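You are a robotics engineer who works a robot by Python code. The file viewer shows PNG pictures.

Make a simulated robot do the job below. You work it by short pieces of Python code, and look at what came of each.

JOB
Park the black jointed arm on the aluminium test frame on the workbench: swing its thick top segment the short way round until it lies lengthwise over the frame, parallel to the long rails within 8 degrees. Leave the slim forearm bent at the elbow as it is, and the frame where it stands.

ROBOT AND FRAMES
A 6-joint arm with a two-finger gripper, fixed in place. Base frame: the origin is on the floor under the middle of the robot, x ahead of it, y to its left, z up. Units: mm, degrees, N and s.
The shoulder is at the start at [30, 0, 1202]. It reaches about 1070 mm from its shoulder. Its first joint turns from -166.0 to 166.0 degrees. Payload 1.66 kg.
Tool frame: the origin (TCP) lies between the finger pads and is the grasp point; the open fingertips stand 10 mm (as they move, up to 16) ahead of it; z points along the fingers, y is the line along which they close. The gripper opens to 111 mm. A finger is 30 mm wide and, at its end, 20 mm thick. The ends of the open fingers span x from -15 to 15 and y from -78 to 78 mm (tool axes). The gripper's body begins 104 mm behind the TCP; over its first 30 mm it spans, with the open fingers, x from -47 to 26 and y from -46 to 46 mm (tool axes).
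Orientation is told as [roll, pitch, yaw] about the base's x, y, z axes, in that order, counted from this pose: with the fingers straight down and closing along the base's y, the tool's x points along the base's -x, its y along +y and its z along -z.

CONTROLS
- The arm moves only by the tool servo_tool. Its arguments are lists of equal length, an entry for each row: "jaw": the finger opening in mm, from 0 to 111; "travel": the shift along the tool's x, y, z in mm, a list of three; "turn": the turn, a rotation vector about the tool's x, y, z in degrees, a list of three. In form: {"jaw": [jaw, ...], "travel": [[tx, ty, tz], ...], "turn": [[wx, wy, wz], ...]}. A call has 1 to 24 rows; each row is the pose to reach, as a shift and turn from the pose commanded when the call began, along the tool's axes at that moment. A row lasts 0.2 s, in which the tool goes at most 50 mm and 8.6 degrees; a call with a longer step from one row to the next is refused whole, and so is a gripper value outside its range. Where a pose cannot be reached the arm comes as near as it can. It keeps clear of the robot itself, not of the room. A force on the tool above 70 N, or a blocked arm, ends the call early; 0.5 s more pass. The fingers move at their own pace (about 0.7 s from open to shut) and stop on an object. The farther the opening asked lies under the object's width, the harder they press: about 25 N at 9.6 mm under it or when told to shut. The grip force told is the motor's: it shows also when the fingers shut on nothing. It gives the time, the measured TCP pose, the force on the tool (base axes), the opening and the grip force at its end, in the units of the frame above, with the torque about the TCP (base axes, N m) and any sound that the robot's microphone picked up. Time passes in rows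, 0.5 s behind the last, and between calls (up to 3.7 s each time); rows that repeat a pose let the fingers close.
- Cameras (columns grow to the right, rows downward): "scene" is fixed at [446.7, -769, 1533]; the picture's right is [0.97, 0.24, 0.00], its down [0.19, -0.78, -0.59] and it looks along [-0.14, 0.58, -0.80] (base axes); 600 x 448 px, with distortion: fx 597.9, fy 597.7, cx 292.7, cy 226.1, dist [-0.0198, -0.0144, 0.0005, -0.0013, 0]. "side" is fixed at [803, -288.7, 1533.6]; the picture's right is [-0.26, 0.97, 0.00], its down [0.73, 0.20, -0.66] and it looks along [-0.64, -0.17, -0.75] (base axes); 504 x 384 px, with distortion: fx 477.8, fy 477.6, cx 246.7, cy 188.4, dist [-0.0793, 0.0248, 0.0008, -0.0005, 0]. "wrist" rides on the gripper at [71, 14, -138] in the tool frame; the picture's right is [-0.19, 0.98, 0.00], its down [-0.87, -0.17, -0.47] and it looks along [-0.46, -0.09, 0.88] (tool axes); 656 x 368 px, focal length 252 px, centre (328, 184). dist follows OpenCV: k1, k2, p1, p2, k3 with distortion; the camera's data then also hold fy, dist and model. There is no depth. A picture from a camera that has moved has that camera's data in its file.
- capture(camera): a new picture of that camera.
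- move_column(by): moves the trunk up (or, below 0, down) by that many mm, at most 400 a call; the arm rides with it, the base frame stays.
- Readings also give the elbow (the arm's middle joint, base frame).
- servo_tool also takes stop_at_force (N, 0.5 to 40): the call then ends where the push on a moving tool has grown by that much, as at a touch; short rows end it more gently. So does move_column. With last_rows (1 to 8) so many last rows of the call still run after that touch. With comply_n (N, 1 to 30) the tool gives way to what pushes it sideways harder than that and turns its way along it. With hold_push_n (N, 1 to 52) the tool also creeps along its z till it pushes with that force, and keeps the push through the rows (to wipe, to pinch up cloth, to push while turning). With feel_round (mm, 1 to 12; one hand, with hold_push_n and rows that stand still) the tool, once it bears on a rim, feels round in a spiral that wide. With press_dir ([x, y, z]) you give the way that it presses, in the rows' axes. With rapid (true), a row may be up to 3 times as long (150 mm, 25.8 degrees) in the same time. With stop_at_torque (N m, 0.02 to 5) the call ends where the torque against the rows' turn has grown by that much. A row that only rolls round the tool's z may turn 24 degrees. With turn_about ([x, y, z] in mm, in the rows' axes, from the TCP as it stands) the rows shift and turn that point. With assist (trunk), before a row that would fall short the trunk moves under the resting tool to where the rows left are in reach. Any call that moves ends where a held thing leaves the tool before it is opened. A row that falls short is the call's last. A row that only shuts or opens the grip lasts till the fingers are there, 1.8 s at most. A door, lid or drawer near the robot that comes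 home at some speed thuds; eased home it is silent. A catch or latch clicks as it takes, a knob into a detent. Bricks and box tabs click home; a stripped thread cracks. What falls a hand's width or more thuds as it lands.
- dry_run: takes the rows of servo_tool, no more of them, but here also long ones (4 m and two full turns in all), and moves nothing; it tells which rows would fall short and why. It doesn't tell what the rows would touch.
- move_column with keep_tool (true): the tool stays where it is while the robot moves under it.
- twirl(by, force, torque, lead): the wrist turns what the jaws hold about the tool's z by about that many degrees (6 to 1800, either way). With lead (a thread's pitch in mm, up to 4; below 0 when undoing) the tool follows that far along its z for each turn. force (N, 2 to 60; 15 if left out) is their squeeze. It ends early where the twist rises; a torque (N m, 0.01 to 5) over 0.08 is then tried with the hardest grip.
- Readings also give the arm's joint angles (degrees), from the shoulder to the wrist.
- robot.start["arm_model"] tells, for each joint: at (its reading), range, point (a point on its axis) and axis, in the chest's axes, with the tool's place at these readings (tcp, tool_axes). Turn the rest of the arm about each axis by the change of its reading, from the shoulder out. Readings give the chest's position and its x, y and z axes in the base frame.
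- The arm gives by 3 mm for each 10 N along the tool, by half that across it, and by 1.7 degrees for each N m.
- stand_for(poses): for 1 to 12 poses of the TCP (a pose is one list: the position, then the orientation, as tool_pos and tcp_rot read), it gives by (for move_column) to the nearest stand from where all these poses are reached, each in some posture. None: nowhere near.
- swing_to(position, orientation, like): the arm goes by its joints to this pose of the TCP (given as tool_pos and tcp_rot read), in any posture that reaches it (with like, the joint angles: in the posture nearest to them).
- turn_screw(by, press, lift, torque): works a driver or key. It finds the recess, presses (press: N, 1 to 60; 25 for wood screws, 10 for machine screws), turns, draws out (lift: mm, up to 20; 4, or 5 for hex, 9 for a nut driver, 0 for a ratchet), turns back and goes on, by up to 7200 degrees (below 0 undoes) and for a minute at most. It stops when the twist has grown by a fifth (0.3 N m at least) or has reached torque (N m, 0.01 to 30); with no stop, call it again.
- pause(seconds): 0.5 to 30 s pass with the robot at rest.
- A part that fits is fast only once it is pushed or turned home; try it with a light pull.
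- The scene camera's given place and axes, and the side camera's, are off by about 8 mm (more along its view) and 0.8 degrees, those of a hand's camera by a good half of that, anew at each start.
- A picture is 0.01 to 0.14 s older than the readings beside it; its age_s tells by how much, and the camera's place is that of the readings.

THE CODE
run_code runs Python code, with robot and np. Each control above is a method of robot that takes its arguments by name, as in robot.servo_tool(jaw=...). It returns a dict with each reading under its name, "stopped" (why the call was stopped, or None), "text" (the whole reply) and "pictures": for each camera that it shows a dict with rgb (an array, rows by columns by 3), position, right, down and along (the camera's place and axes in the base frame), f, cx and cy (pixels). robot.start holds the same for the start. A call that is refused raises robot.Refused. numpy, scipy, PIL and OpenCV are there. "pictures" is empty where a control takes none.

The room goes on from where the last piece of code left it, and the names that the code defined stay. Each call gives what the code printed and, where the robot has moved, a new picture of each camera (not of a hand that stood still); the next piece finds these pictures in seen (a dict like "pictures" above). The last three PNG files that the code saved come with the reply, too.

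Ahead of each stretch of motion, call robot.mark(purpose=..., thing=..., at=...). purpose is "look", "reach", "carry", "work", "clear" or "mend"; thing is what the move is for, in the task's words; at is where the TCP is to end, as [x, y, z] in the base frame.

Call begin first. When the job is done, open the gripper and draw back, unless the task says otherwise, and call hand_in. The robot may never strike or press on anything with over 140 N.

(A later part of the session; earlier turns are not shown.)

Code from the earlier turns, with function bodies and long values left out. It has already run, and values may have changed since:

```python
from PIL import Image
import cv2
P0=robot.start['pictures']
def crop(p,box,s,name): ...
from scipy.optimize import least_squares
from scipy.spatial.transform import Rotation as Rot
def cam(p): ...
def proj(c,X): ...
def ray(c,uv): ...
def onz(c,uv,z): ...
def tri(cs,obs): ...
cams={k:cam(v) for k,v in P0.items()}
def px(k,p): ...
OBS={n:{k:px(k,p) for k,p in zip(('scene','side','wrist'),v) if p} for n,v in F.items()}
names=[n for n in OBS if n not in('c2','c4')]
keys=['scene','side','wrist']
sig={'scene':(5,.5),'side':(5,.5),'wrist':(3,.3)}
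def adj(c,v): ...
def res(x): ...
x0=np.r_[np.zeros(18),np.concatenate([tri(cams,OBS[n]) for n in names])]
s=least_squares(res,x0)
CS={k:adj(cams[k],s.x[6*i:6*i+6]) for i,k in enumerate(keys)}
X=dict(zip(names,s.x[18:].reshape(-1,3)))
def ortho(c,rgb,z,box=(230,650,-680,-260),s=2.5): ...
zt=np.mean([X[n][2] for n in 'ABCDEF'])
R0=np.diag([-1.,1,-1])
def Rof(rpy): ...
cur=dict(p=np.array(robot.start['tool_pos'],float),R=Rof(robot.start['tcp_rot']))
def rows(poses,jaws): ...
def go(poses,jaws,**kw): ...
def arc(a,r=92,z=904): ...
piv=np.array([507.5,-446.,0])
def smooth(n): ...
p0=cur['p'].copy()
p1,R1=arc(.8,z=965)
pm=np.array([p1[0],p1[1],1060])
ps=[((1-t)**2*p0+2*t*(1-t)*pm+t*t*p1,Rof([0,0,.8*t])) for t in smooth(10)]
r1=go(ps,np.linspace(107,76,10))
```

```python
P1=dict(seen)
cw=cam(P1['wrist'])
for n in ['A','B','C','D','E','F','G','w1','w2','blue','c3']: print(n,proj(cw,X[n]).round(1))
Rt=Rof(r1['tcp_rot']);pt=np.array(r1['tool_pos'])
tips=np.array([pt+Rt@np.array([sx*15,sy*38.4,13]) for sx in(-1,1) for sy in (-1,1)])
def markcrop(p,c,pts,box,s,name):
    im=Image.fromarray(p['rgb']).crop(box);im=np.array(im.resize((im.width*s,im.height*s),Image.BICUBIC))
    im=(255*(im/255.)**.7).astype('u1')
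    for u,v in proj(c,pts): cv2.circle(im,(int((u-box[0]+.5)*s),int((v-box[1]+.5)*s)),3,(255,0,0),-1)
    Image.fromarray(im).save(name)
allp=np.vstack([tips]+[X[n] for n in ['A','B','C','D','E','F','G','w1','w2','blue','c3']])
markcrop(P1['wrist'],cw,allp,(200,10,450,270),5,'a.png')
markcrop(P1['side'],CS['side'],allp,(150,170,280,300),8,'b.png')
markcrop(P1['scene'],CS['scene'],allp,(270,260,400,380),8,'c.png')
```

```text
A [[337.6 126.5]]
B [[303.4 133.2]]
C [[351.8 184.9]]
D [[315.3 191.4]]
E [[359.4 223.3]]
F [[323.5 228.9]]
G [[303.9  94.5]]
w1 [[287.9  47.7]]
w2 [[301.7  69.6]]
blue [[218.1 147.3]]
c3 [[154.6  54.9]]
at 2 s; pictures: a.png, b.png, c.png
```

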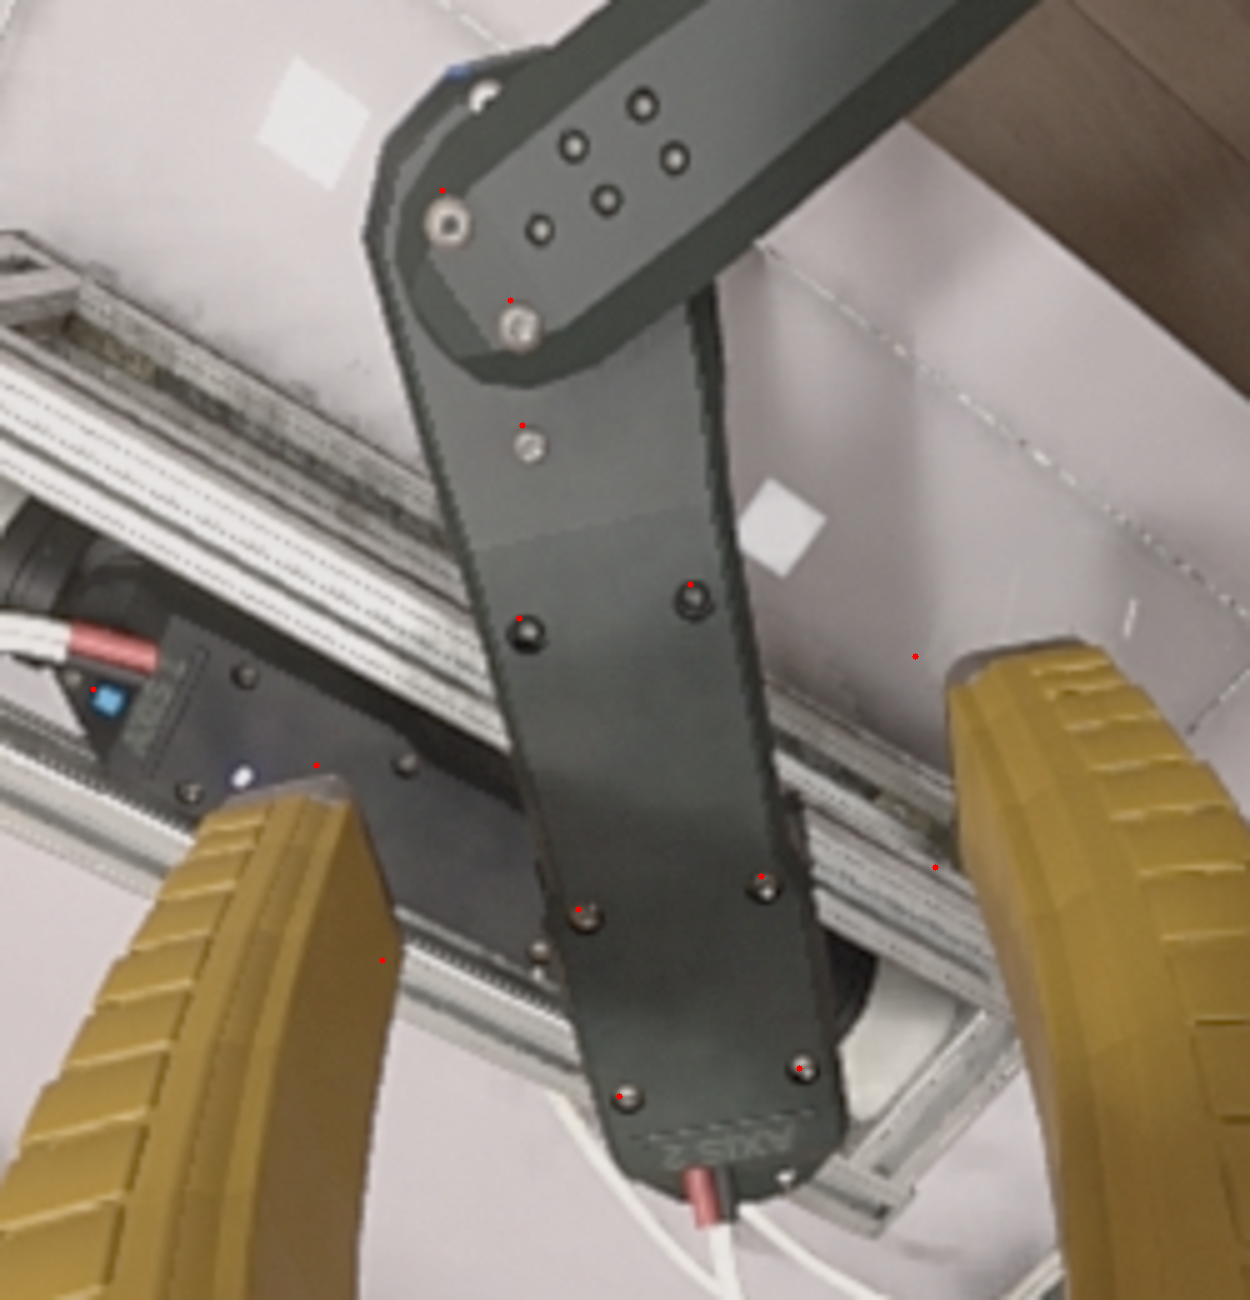

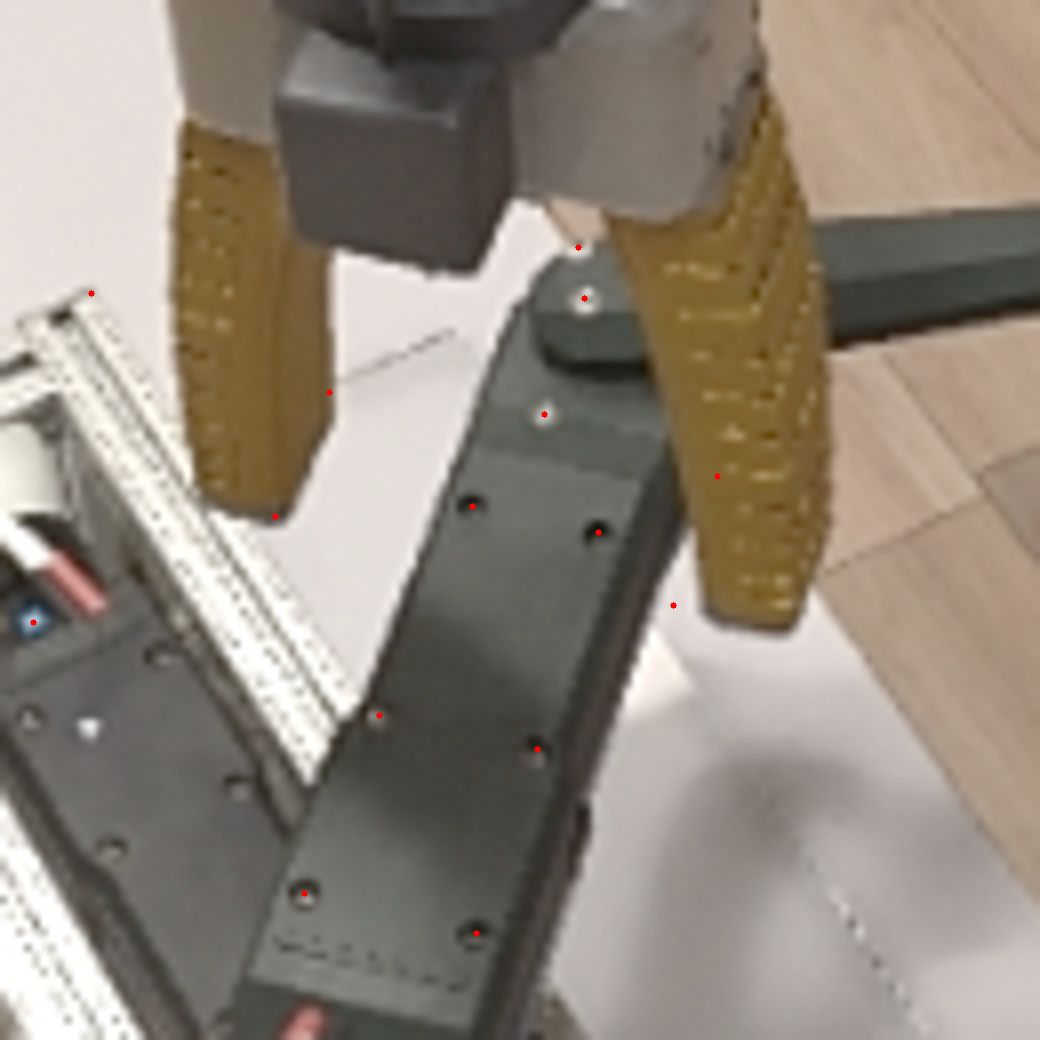

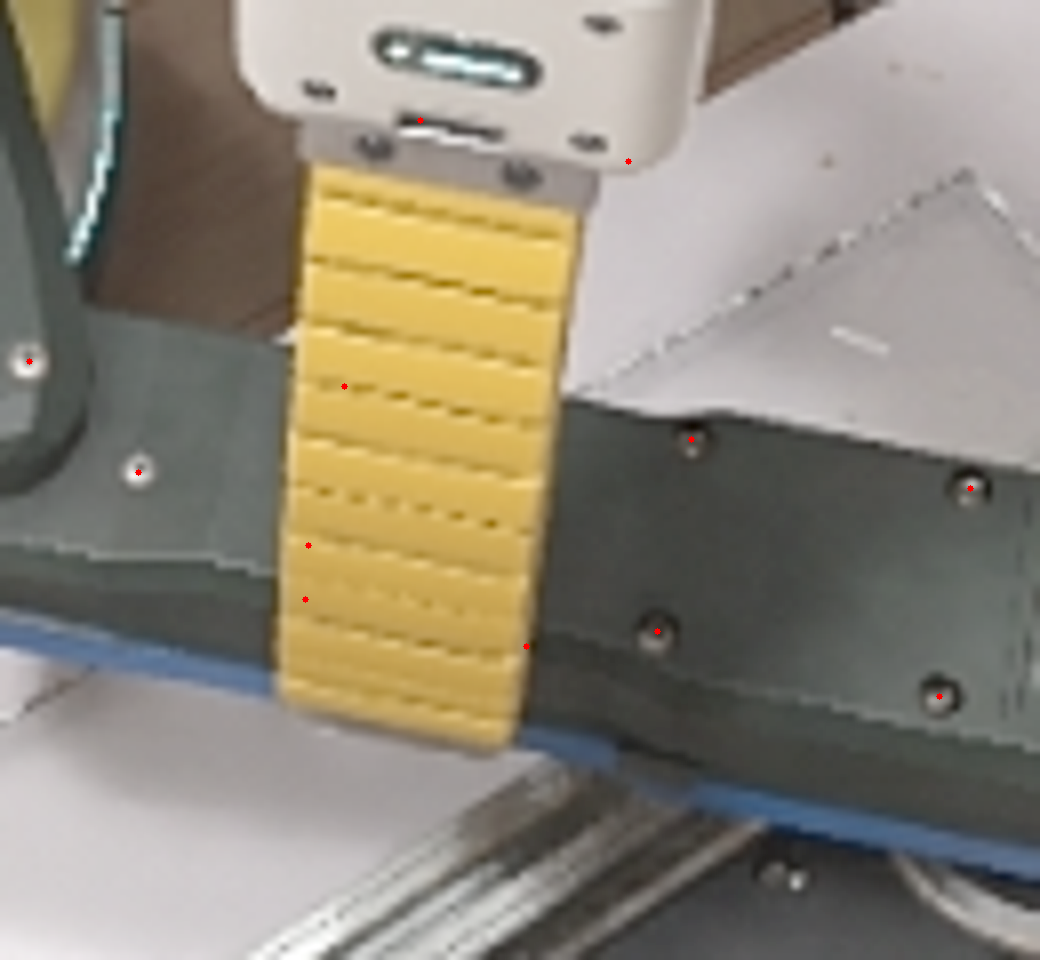

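```python
def cp(p,x,y,s): return (x+(p[0]+.5)/s-.5,y+(p[1]+.5)/s-.5)
W2={n:cp(p,200,10,5) for n,p in dict(A=(693,599),B=(526,634),C=(764,887),D=(585,915),E=(802,1068),F=(626,1098),G=(530,445),w1=(448,222),w2=(519,326),blue=(108,700),led=(242,776),piv=(786,1178)).items()}
FT=[('w',(1,-1),cp((338,776),200,10,5)),('w',(-1,-1),cp((402,945),200,10,5)),('w',(1,1),cp((950,665),200,10,5)),
    ('side',(-1,-1),cp((286,520),150,170,8)),('side',(1,-1),cp((335,408),150,170,8)),('side',(-1,1),cp((705,617),150,170,8)),
    ('scene',(1,-2),cp((283,715),270,260,8)),('scene',(-1,-2),cp((510,757),270,260,8))]
def res2(x):
    g,l,go_,w=x[-4:];x=x[:-4]
    cs={k:adj(cams[k],x[6*i:6*i+6]) for i,k in enumerate(keys)};cs['w']=adj(cw,x[12:18])
    X=dict(zip(names,x[18:].reshape(-1,3)));r=list(res(x))
    for n,uv in W2.items(): r+=list((proj(cs['w'],X[n])[0]-uv)/.6)
    for k,(sx,sy),uv in FT:
        q=pt+Rt@np.array([sx*w,sy*g if abs(sy)==1 else -go_,l]);r+=list((proj(cs[k],q)[0]-uv)/1.)
    r+=[(g-39)/2,(l-13)/2,(go_-53)/4,(w-15)/1]
    return np.array(r)
s2=least_squares(res2,np.r_[s.x,39,13,53,15])
print(s2.cost,s2.x[:18].reshape(3,6).round(2),s2.x[-4:])
CS={k:adj(cams[k],s2.x[6*i:6*i+6]) for i,k in enumerate(keys)}
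X2=dict(zip(names,s2.x[18:-4].reshape(-1,3)))
for n in names: print(n,X2[n].round(1),(X2[n]-X[n]).round(1))
m1=(X2['A']+X2['B'])/2;m2=(X2['E']+X2['F'])/2
print(m1,m2,np.degrees(np.arctan2(*(m2-m1)[1::-1])),np.degrees(np.arctan2(*(X2['c1']-X2['c3'])[1::-1])))
Image.fromarray(ortho(CS['side'],P0['side']['rgb'],X2['c1'][2],(300,620,-660,-340),3.5)).save('a.png')
Image.fromarray(ortho(adj(cw,s2.x[12:18]),P1['wrist']['rgb'],X2['A'][2]+1,(300,560,-520,-380),5)).save('b.png')
```

```text
20.268388906340647 [[ 6.9  -2.67  2.15  0.2   0.07  0.07]
 [ 0.74  0.97  3.39  0.14 -0.42  0.49]
 [-4.34 -2.53  3.49 -0.08 -0.33 -0.25]] [40.70613203 15.44344002 56.31150012 14.23406068]
ring [ 279.  -303.8  933. ] [-1.4 -2.2 -0.3]
A [ 395.3 -437.4  920.4] [-0.1 -2.9  0.5]
B [ 395.9 -463.4  920.2] [ 0.  -3.   0.6]
C [ 446.  -433.7  920.3] [ 0.3 -2.8  0.7]
D [ 446.6 -464.8  920.1] [ 0.2 -2.9  0.6]
E [ 486.  -432.3  920.2] [ 0.1 -2.7  0.5]
F [ 486.6 -465.4  920.1] [ 0.3 -2.8  0.6]
G [ 369.3 -456.9  918.4] [-0.1 -2.9  0.5]
w1 [ 339.6 -458.5  936.3] [-0.3 -3.1  0.6]
w2 [ 352.4 -453.   937. ] [-0.3 -2.9  0.5]
led [ 432.6 -538.3  862.3] [ 0.4 -3.1  0.4]
blue [ 411.1 -559.9  861.8] [ 0.4 -3.2  0.5]
c1 [ 525.9 -358.4  858.9] [ 0.4 -2.2  0.4]
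c3 [ 322.4 -583.2  859. ] [ 0.  -3.6  0.4]
p1 [ 484.  -279.3  760.1] [ 0.2 -1.8 -0.4]
p2 [ 239.8 -528.1  761. ] [-0.4 -3.5 -0.4]
piv [ 520.1 -438.8  910.8] [ 0.4 -2.6  0.6]
[ 395.57241932 -450.37615758  920.31143198] [ 486.28955104 -448.82630483  920.16785619] 0.978771947859343 47.84843889064339
at 2 s; pictures: a.png, b.png
```

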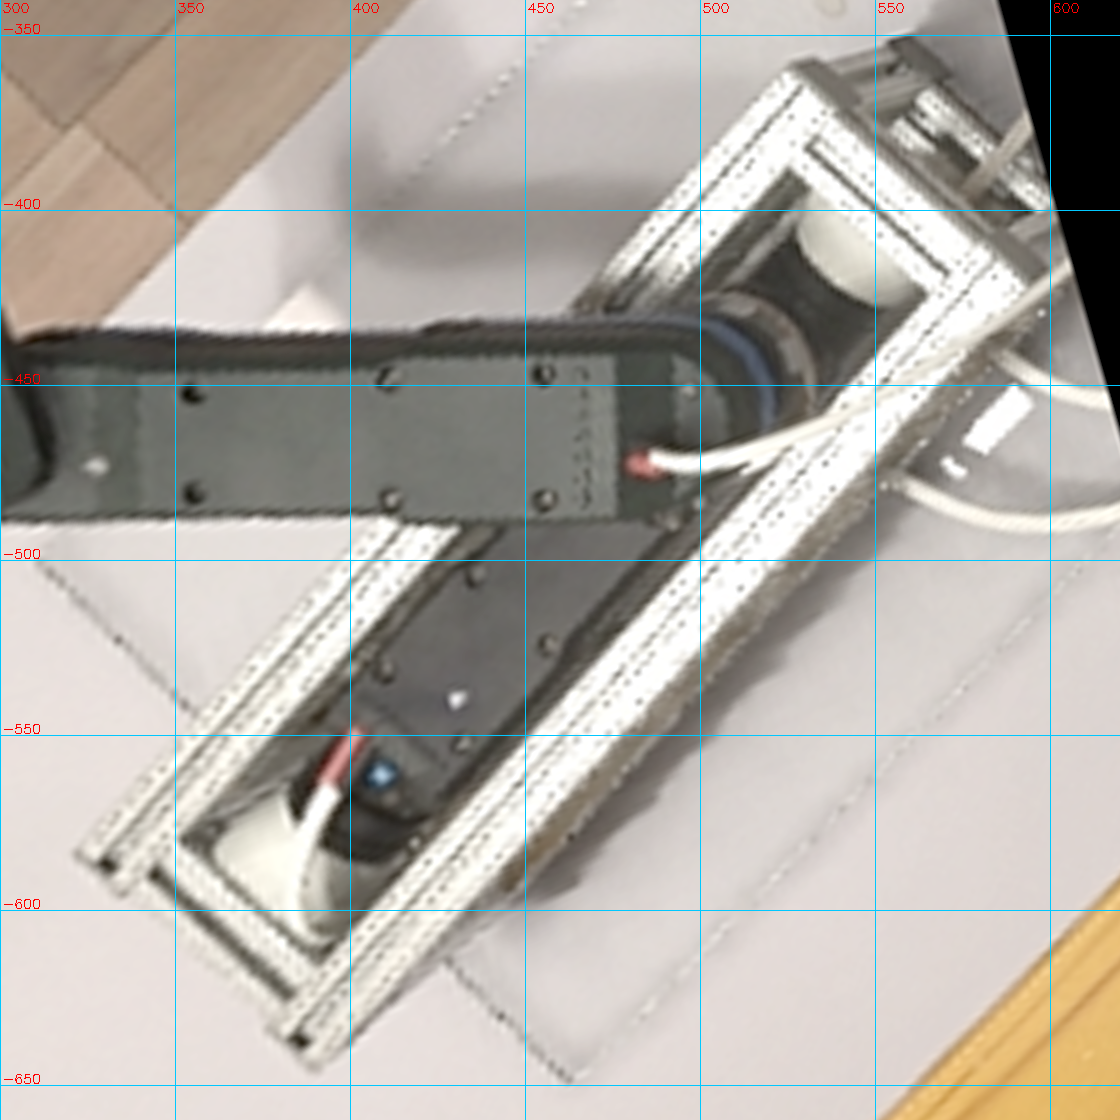

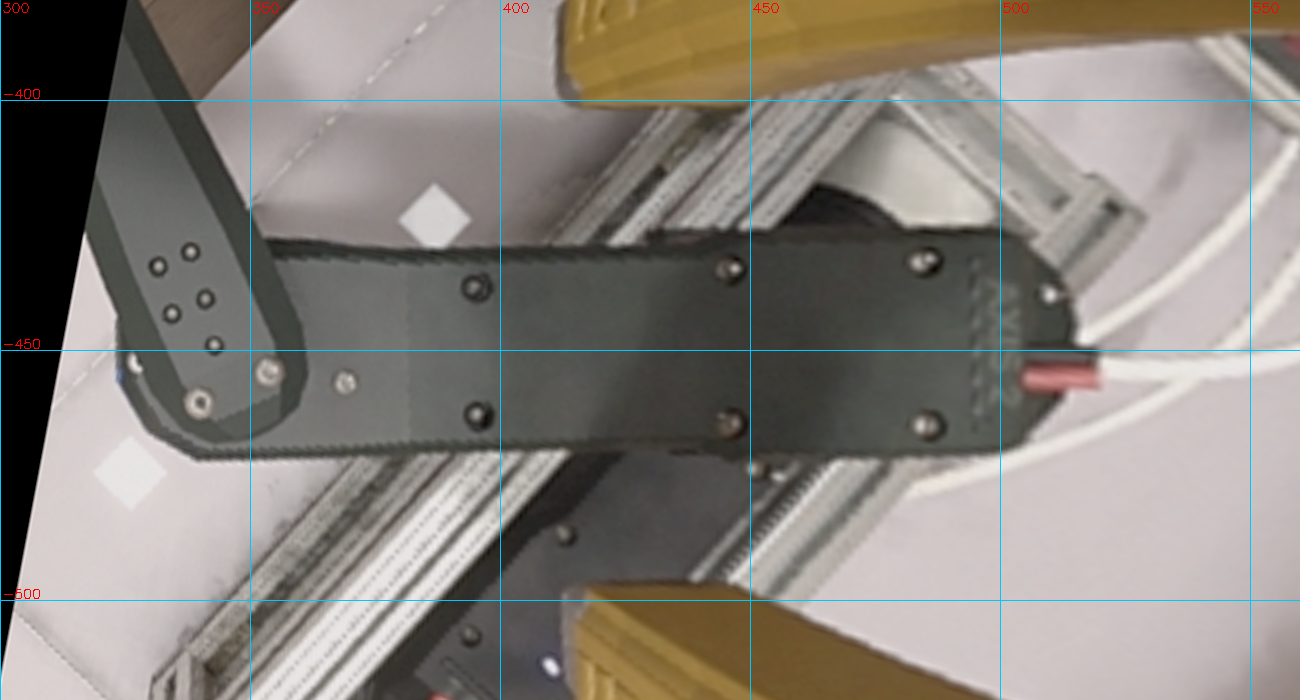

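```python
piv=np.array([507.,-448.5,0]);RG=94;ZG=907
p0=cur['p'].copy();p1,R1=arc(1.0,RG,ZG)
robot.mark(purpose='reach',thing='thick top segment of the black jointed arm',at=p1.tolist())
ps=[(p0+(p1-p0)*t,Rof([0,0,.8+.2*t])) for t in smooth(5)]+[(p1,R1)]
r2=go(ps,[72,68,64,60,56,30])
```

```text
time: 4.1
tool_pos: [412.7, -448.8, 909.0]
tcp_rot: [0.1, -0.2, 0.9]
force: [-0.1, 0.5, 3.4]
ft_torque: [0.02, 0.04, -0.02]
opening: 40.0
finger_force: 24.1
joint angles: [49.6, 50.7, 0.0, 144.5, 0.2, 90.0, -50.6]
elbow: [216.0, -220.9, 1439.0]
joints allow a turn about the tool's z of: [220.0, -120.0]
trunk travel left (down, up): [-200.0, 390.0]
chest position: [0.3, 0.7, 1201.9]
chest axes: [[1.0, 0.0, 0.0001], [0.0, 1.0, -0.0001], [-0.0001, 0.0001, 1.0]]
at 4 s; pictures: scene, wrist, side
```

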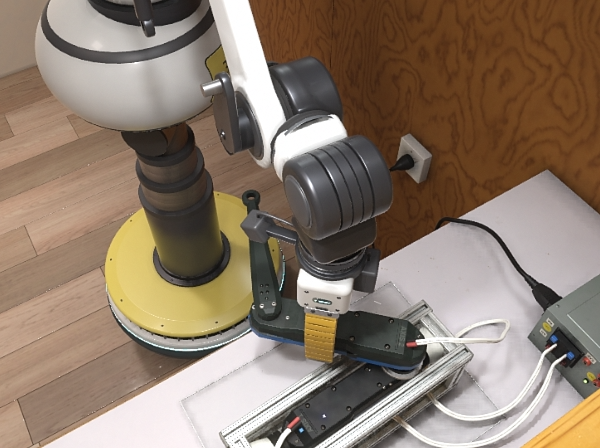

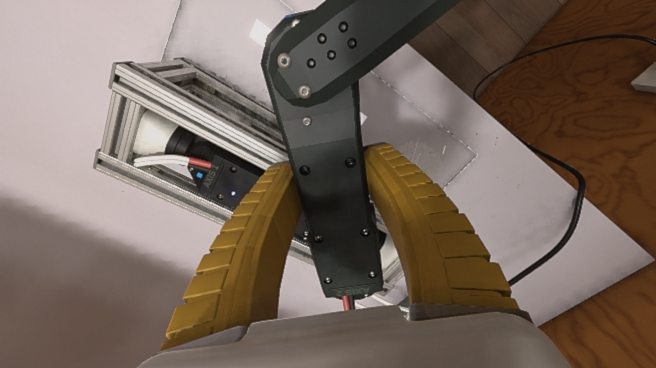

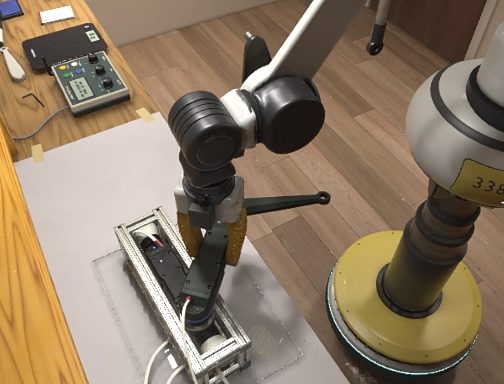

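```python
P2=dict(seen)
A1=48.0
ps=[arc(1+(A1-1)*t,RG,ZG) for t in smooth(16)]
robot.mark(purpose='work',thing='thick top segment of the black jointed arm',at=ps[-1][0].tolist())
r3=go(ps,[30]*16,stop_at_force=15)
```

```text
time: 8.0
tool_pos: [442.7, -517.2, 908.0]
tcp_rot: [0.2, 0.0, 47.7]
force: [-3.0, -2.1, 3.0]
ft_torque: [0.03, -0.01, -0.02]
opening: 40.0
finger_force: 24.2
joint angles: [51.3, 58.0, 0.0, 134.7, -0.2, 90.2, -98.9]
elbow: [231.9, -248.5, 1401.4]
joints allow a turn about the tool's z of: [270.0, -70.0]
trunk travel left (down, up): [-200.0, 390.0]
chest position: [0.1, 0.5, 1201.9]
chest axes: [[1.0, 0.0, 0.0003], [0.0, 1.0, 0.0001], [-0.0003, -0.0001, 1.0]]
at 8 s; pictures: scene, wrist, side
```

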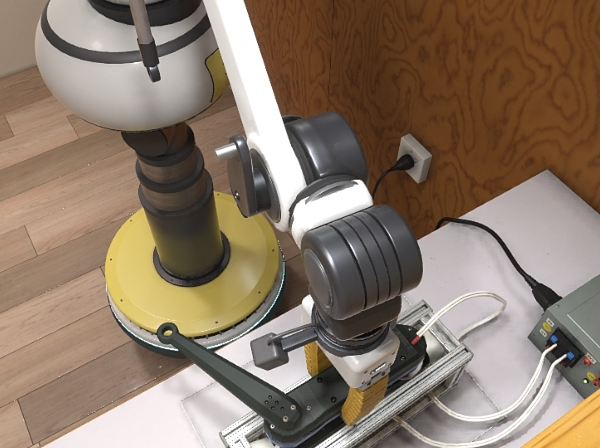

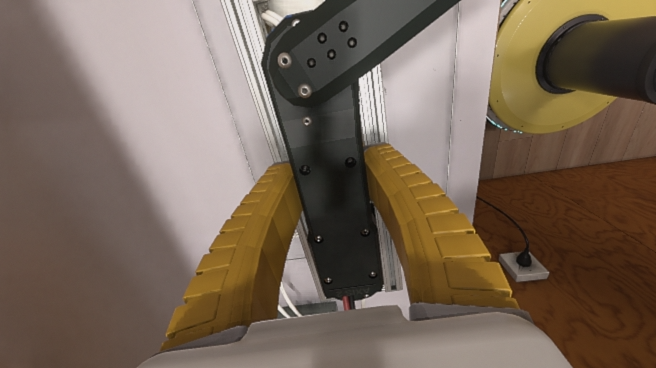

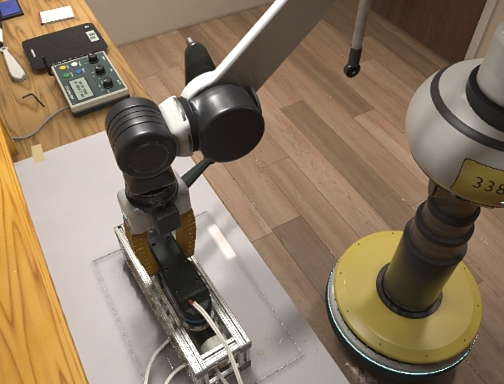

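```python
P3=dict(seen)
def rotp(p,a):
    q=Rot.from_euler('z',a,degrees=True).apply(p-piv)+piv;return q
pts=np.array([rotp(X2[n],46.87) for n in ['A','B','C','D','E','F','G','w1','w2','ring']]+[X2['c1'],X2['c3']])
markcrop(P3['scene'],CS['scene'],pts,(140,280,490,448),4,'a.png')
Image.fromarray(ortho(cam(P3['wrist']),P3['wrist']['rgb'],859,(280,600,-680,-360),3.5)).save('b.png')
```

```text
at 8 s; pictures: a.png, b.png
```

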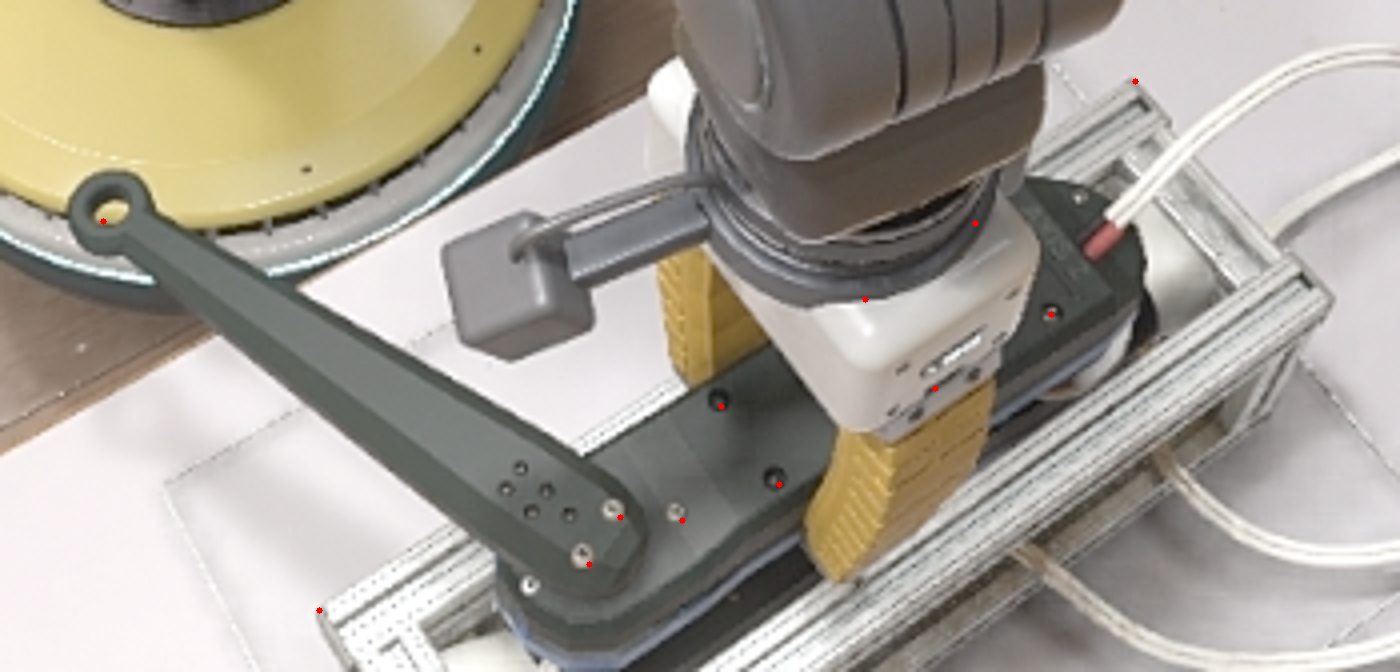

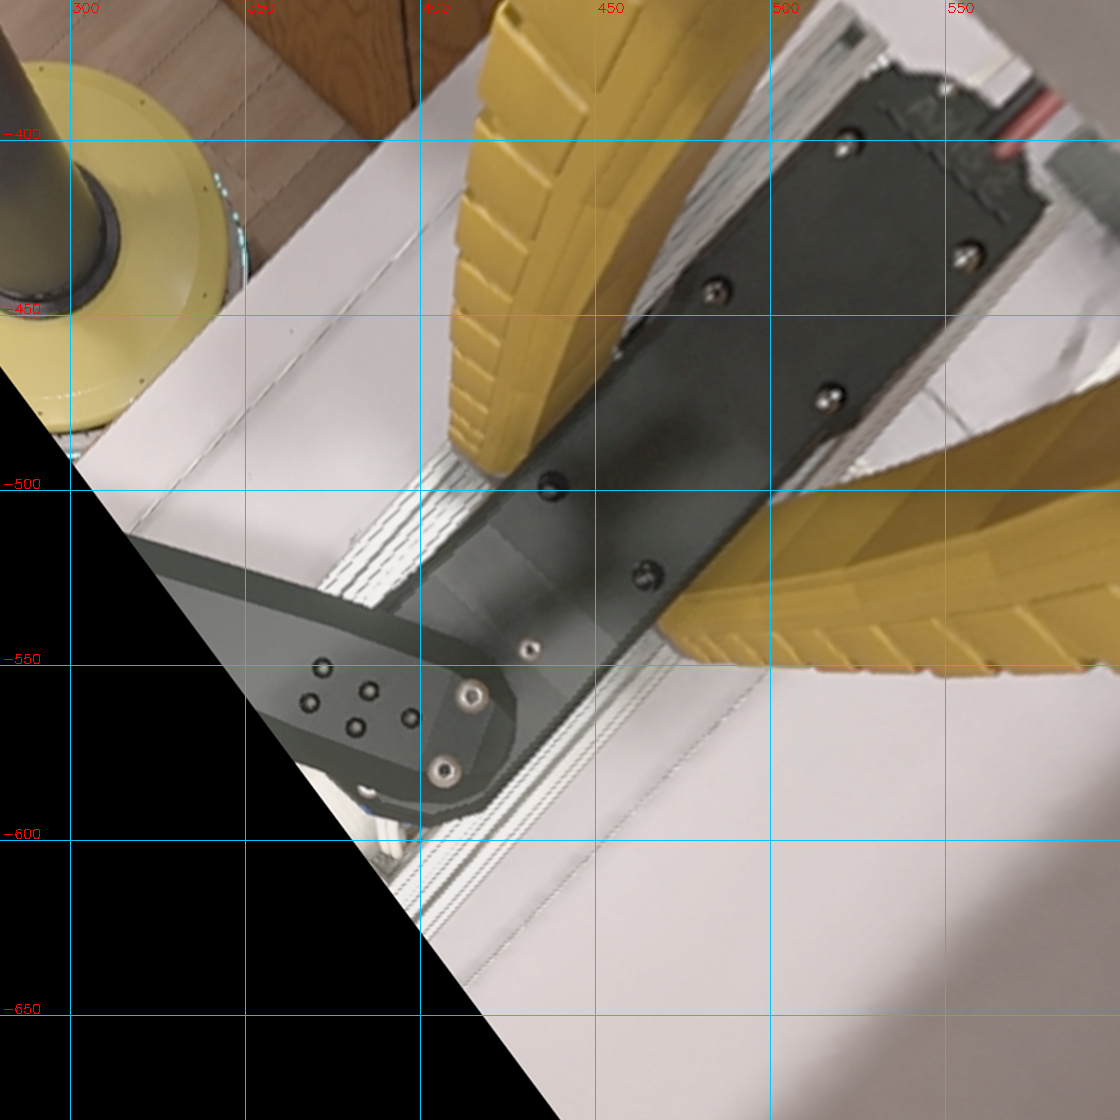

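```python
p0=cur['p'].copy();Rc=cur['R'].copy()
p1=np.array([415,-470,1090.]);pm=np.array([p0[0],p0[1],1040])
ps=[(p0,Rc)]+[((1-t)**2*p0+2*t*(1-t)*pm+t*t*p1,Rc) for t in smooth(8)]
robot.mark(purpose='clear',thing='thick top segment of the black jointed arm',at=p1.tolist())
r4=go(ps,[72]+list(np.linspace(76,110,8)))
```

```text
time: 11.1
tool_pos: [416.1, -467.8, 1090.4]
tcp_rot: [0.0, 0.2, 47.9]
force: [0.3, -0.5, -0.2]
ft_torque: [-0.03, 0.07, 0.01]
opening: 109.7
finger_force: 0.0
joint angles: [50.4, 33.6, 0.0, 120.2, -0.2, 89.8, -98.3]
elbow: [161.7, -162.1, 1513.6]
joints allow a turn about the tool's z of: [270.0, -70.0]
trunk travel left (down, up): [-200.0, 390.0]
chest position: [0.4, 0.6, 1201.9]
chest axes: [[1.0, 0.0, 0.0], [0.0, 1.0, 0.0], [0.0, 0.0, 1.0]]
at 11 s; pictures: scene, wrist, side
```

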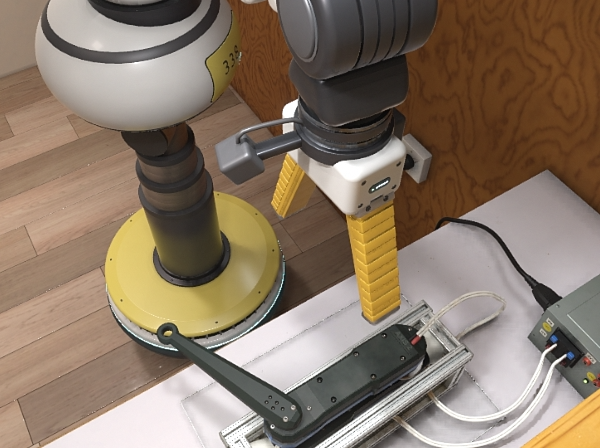

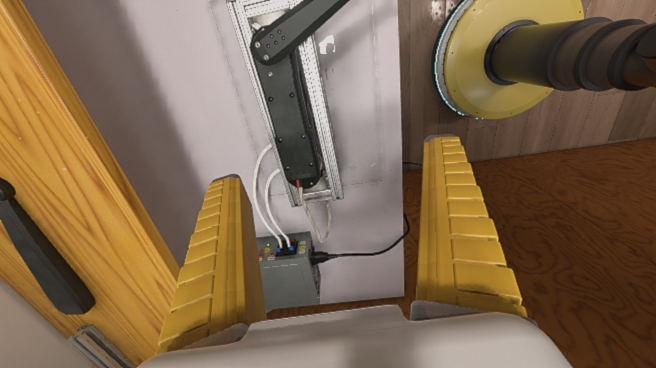

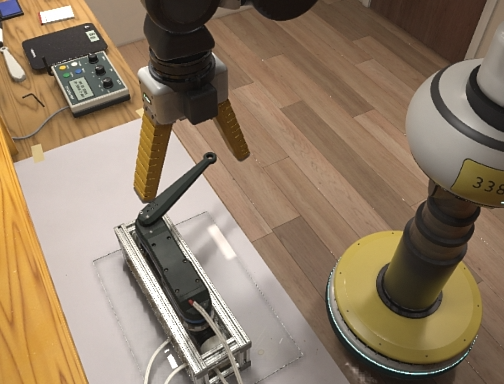

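```python
P4=dict(seen)
markcrop(P4['scene'],CS['scene'],pts,(140,280,490,448),4,'a.png')
markcrop(P4['side'],CS['side'],pts,(100,140,280,384),5,'b.png')
o=lambda p,z:onz(CS['scene'],cp(p,140,280,4),z)
a,b,g,f=o((718,400),920.3),o((774,478),920.3),o((676,512),918.4),o((1051,312),920.2)
w=(o((582,553),936.5)+o((612,509),936.5))/2;rg=o((110,207),933)
ang=lambda v:np.degrees(np.arctan2(v[1],v[0]))
d=ang(f-b)-ang(X2['F']-X2['B'])
print('segment',.98+d,'rails',47.85,'elbow change',ang(rg-w)-ang(X2['ring']-(X2['w1']+X2['w2'])/2)-d)
```

```text
segment 46.963054499178185 rails 47.85 elbow change -0.2589610834449658
at 11 s; pictures: a.png, b.png
```

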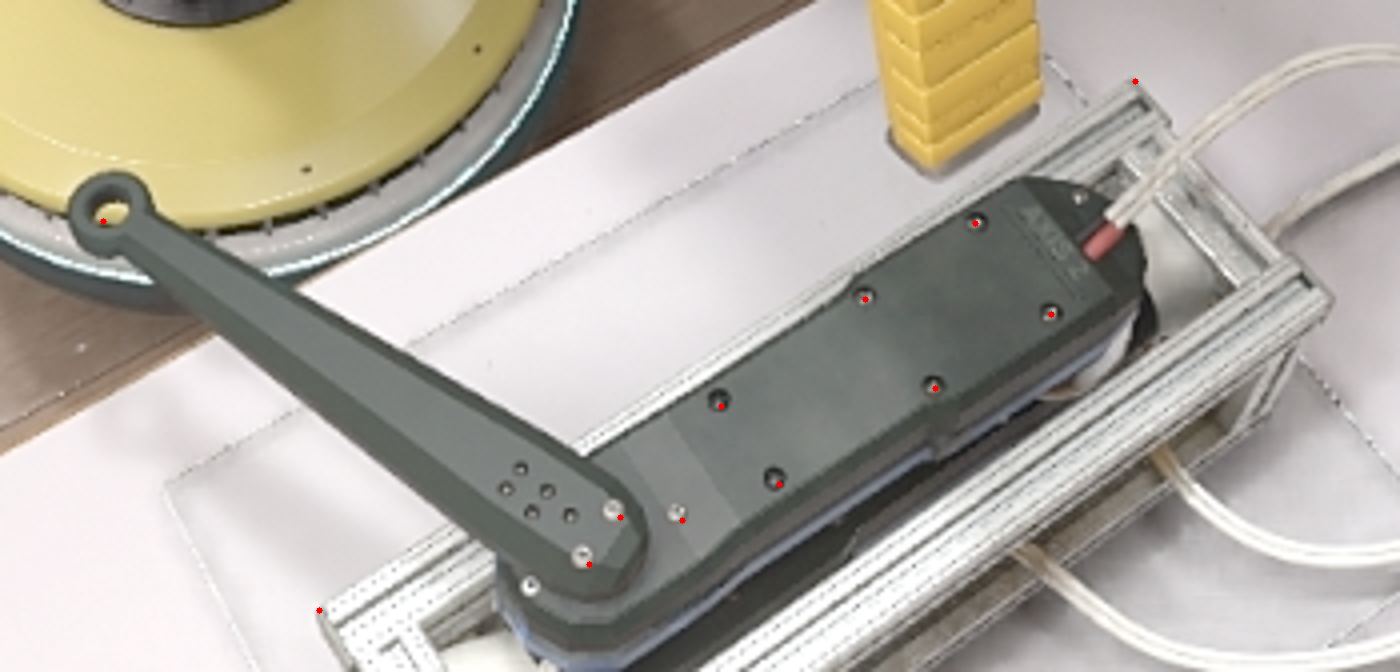

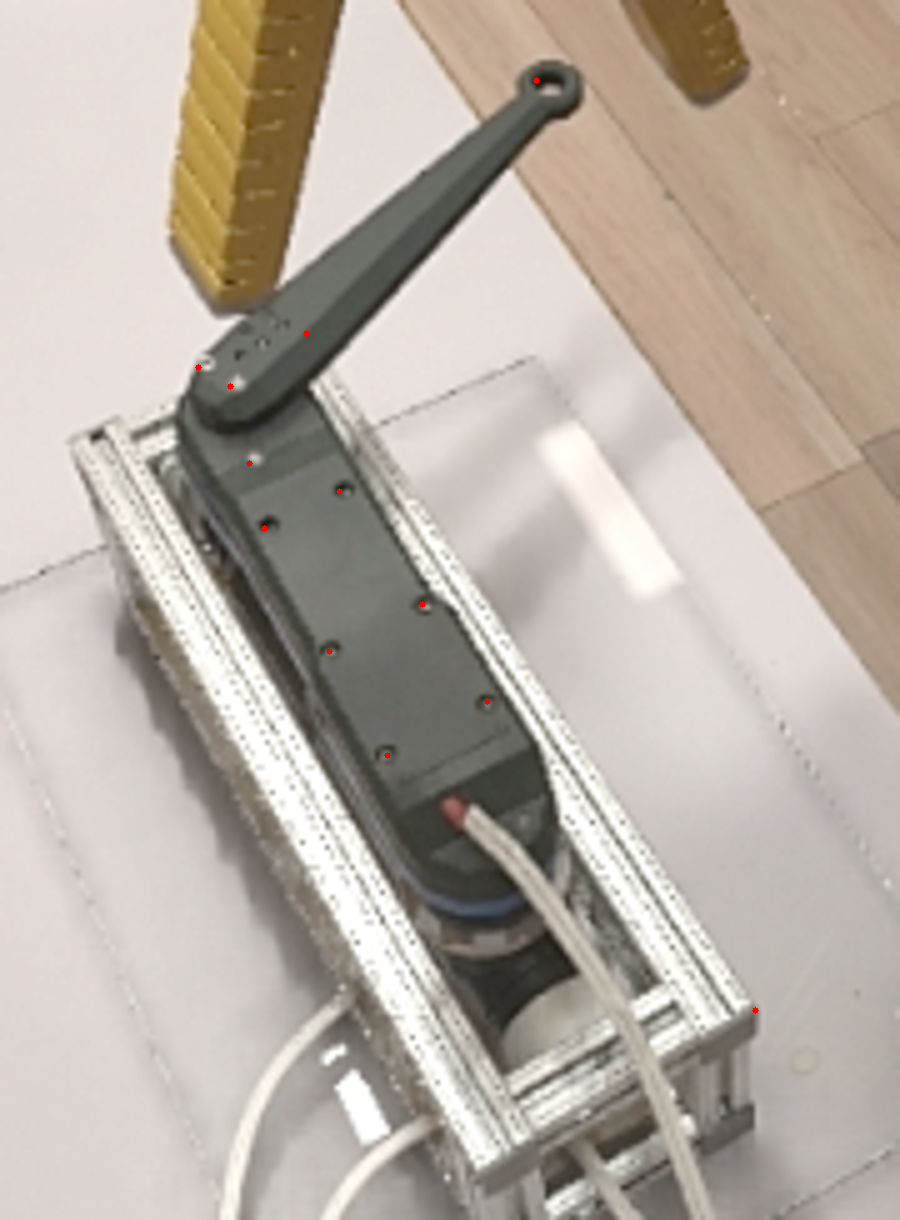

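Request:
hand_in()

```text
Handed in.
```

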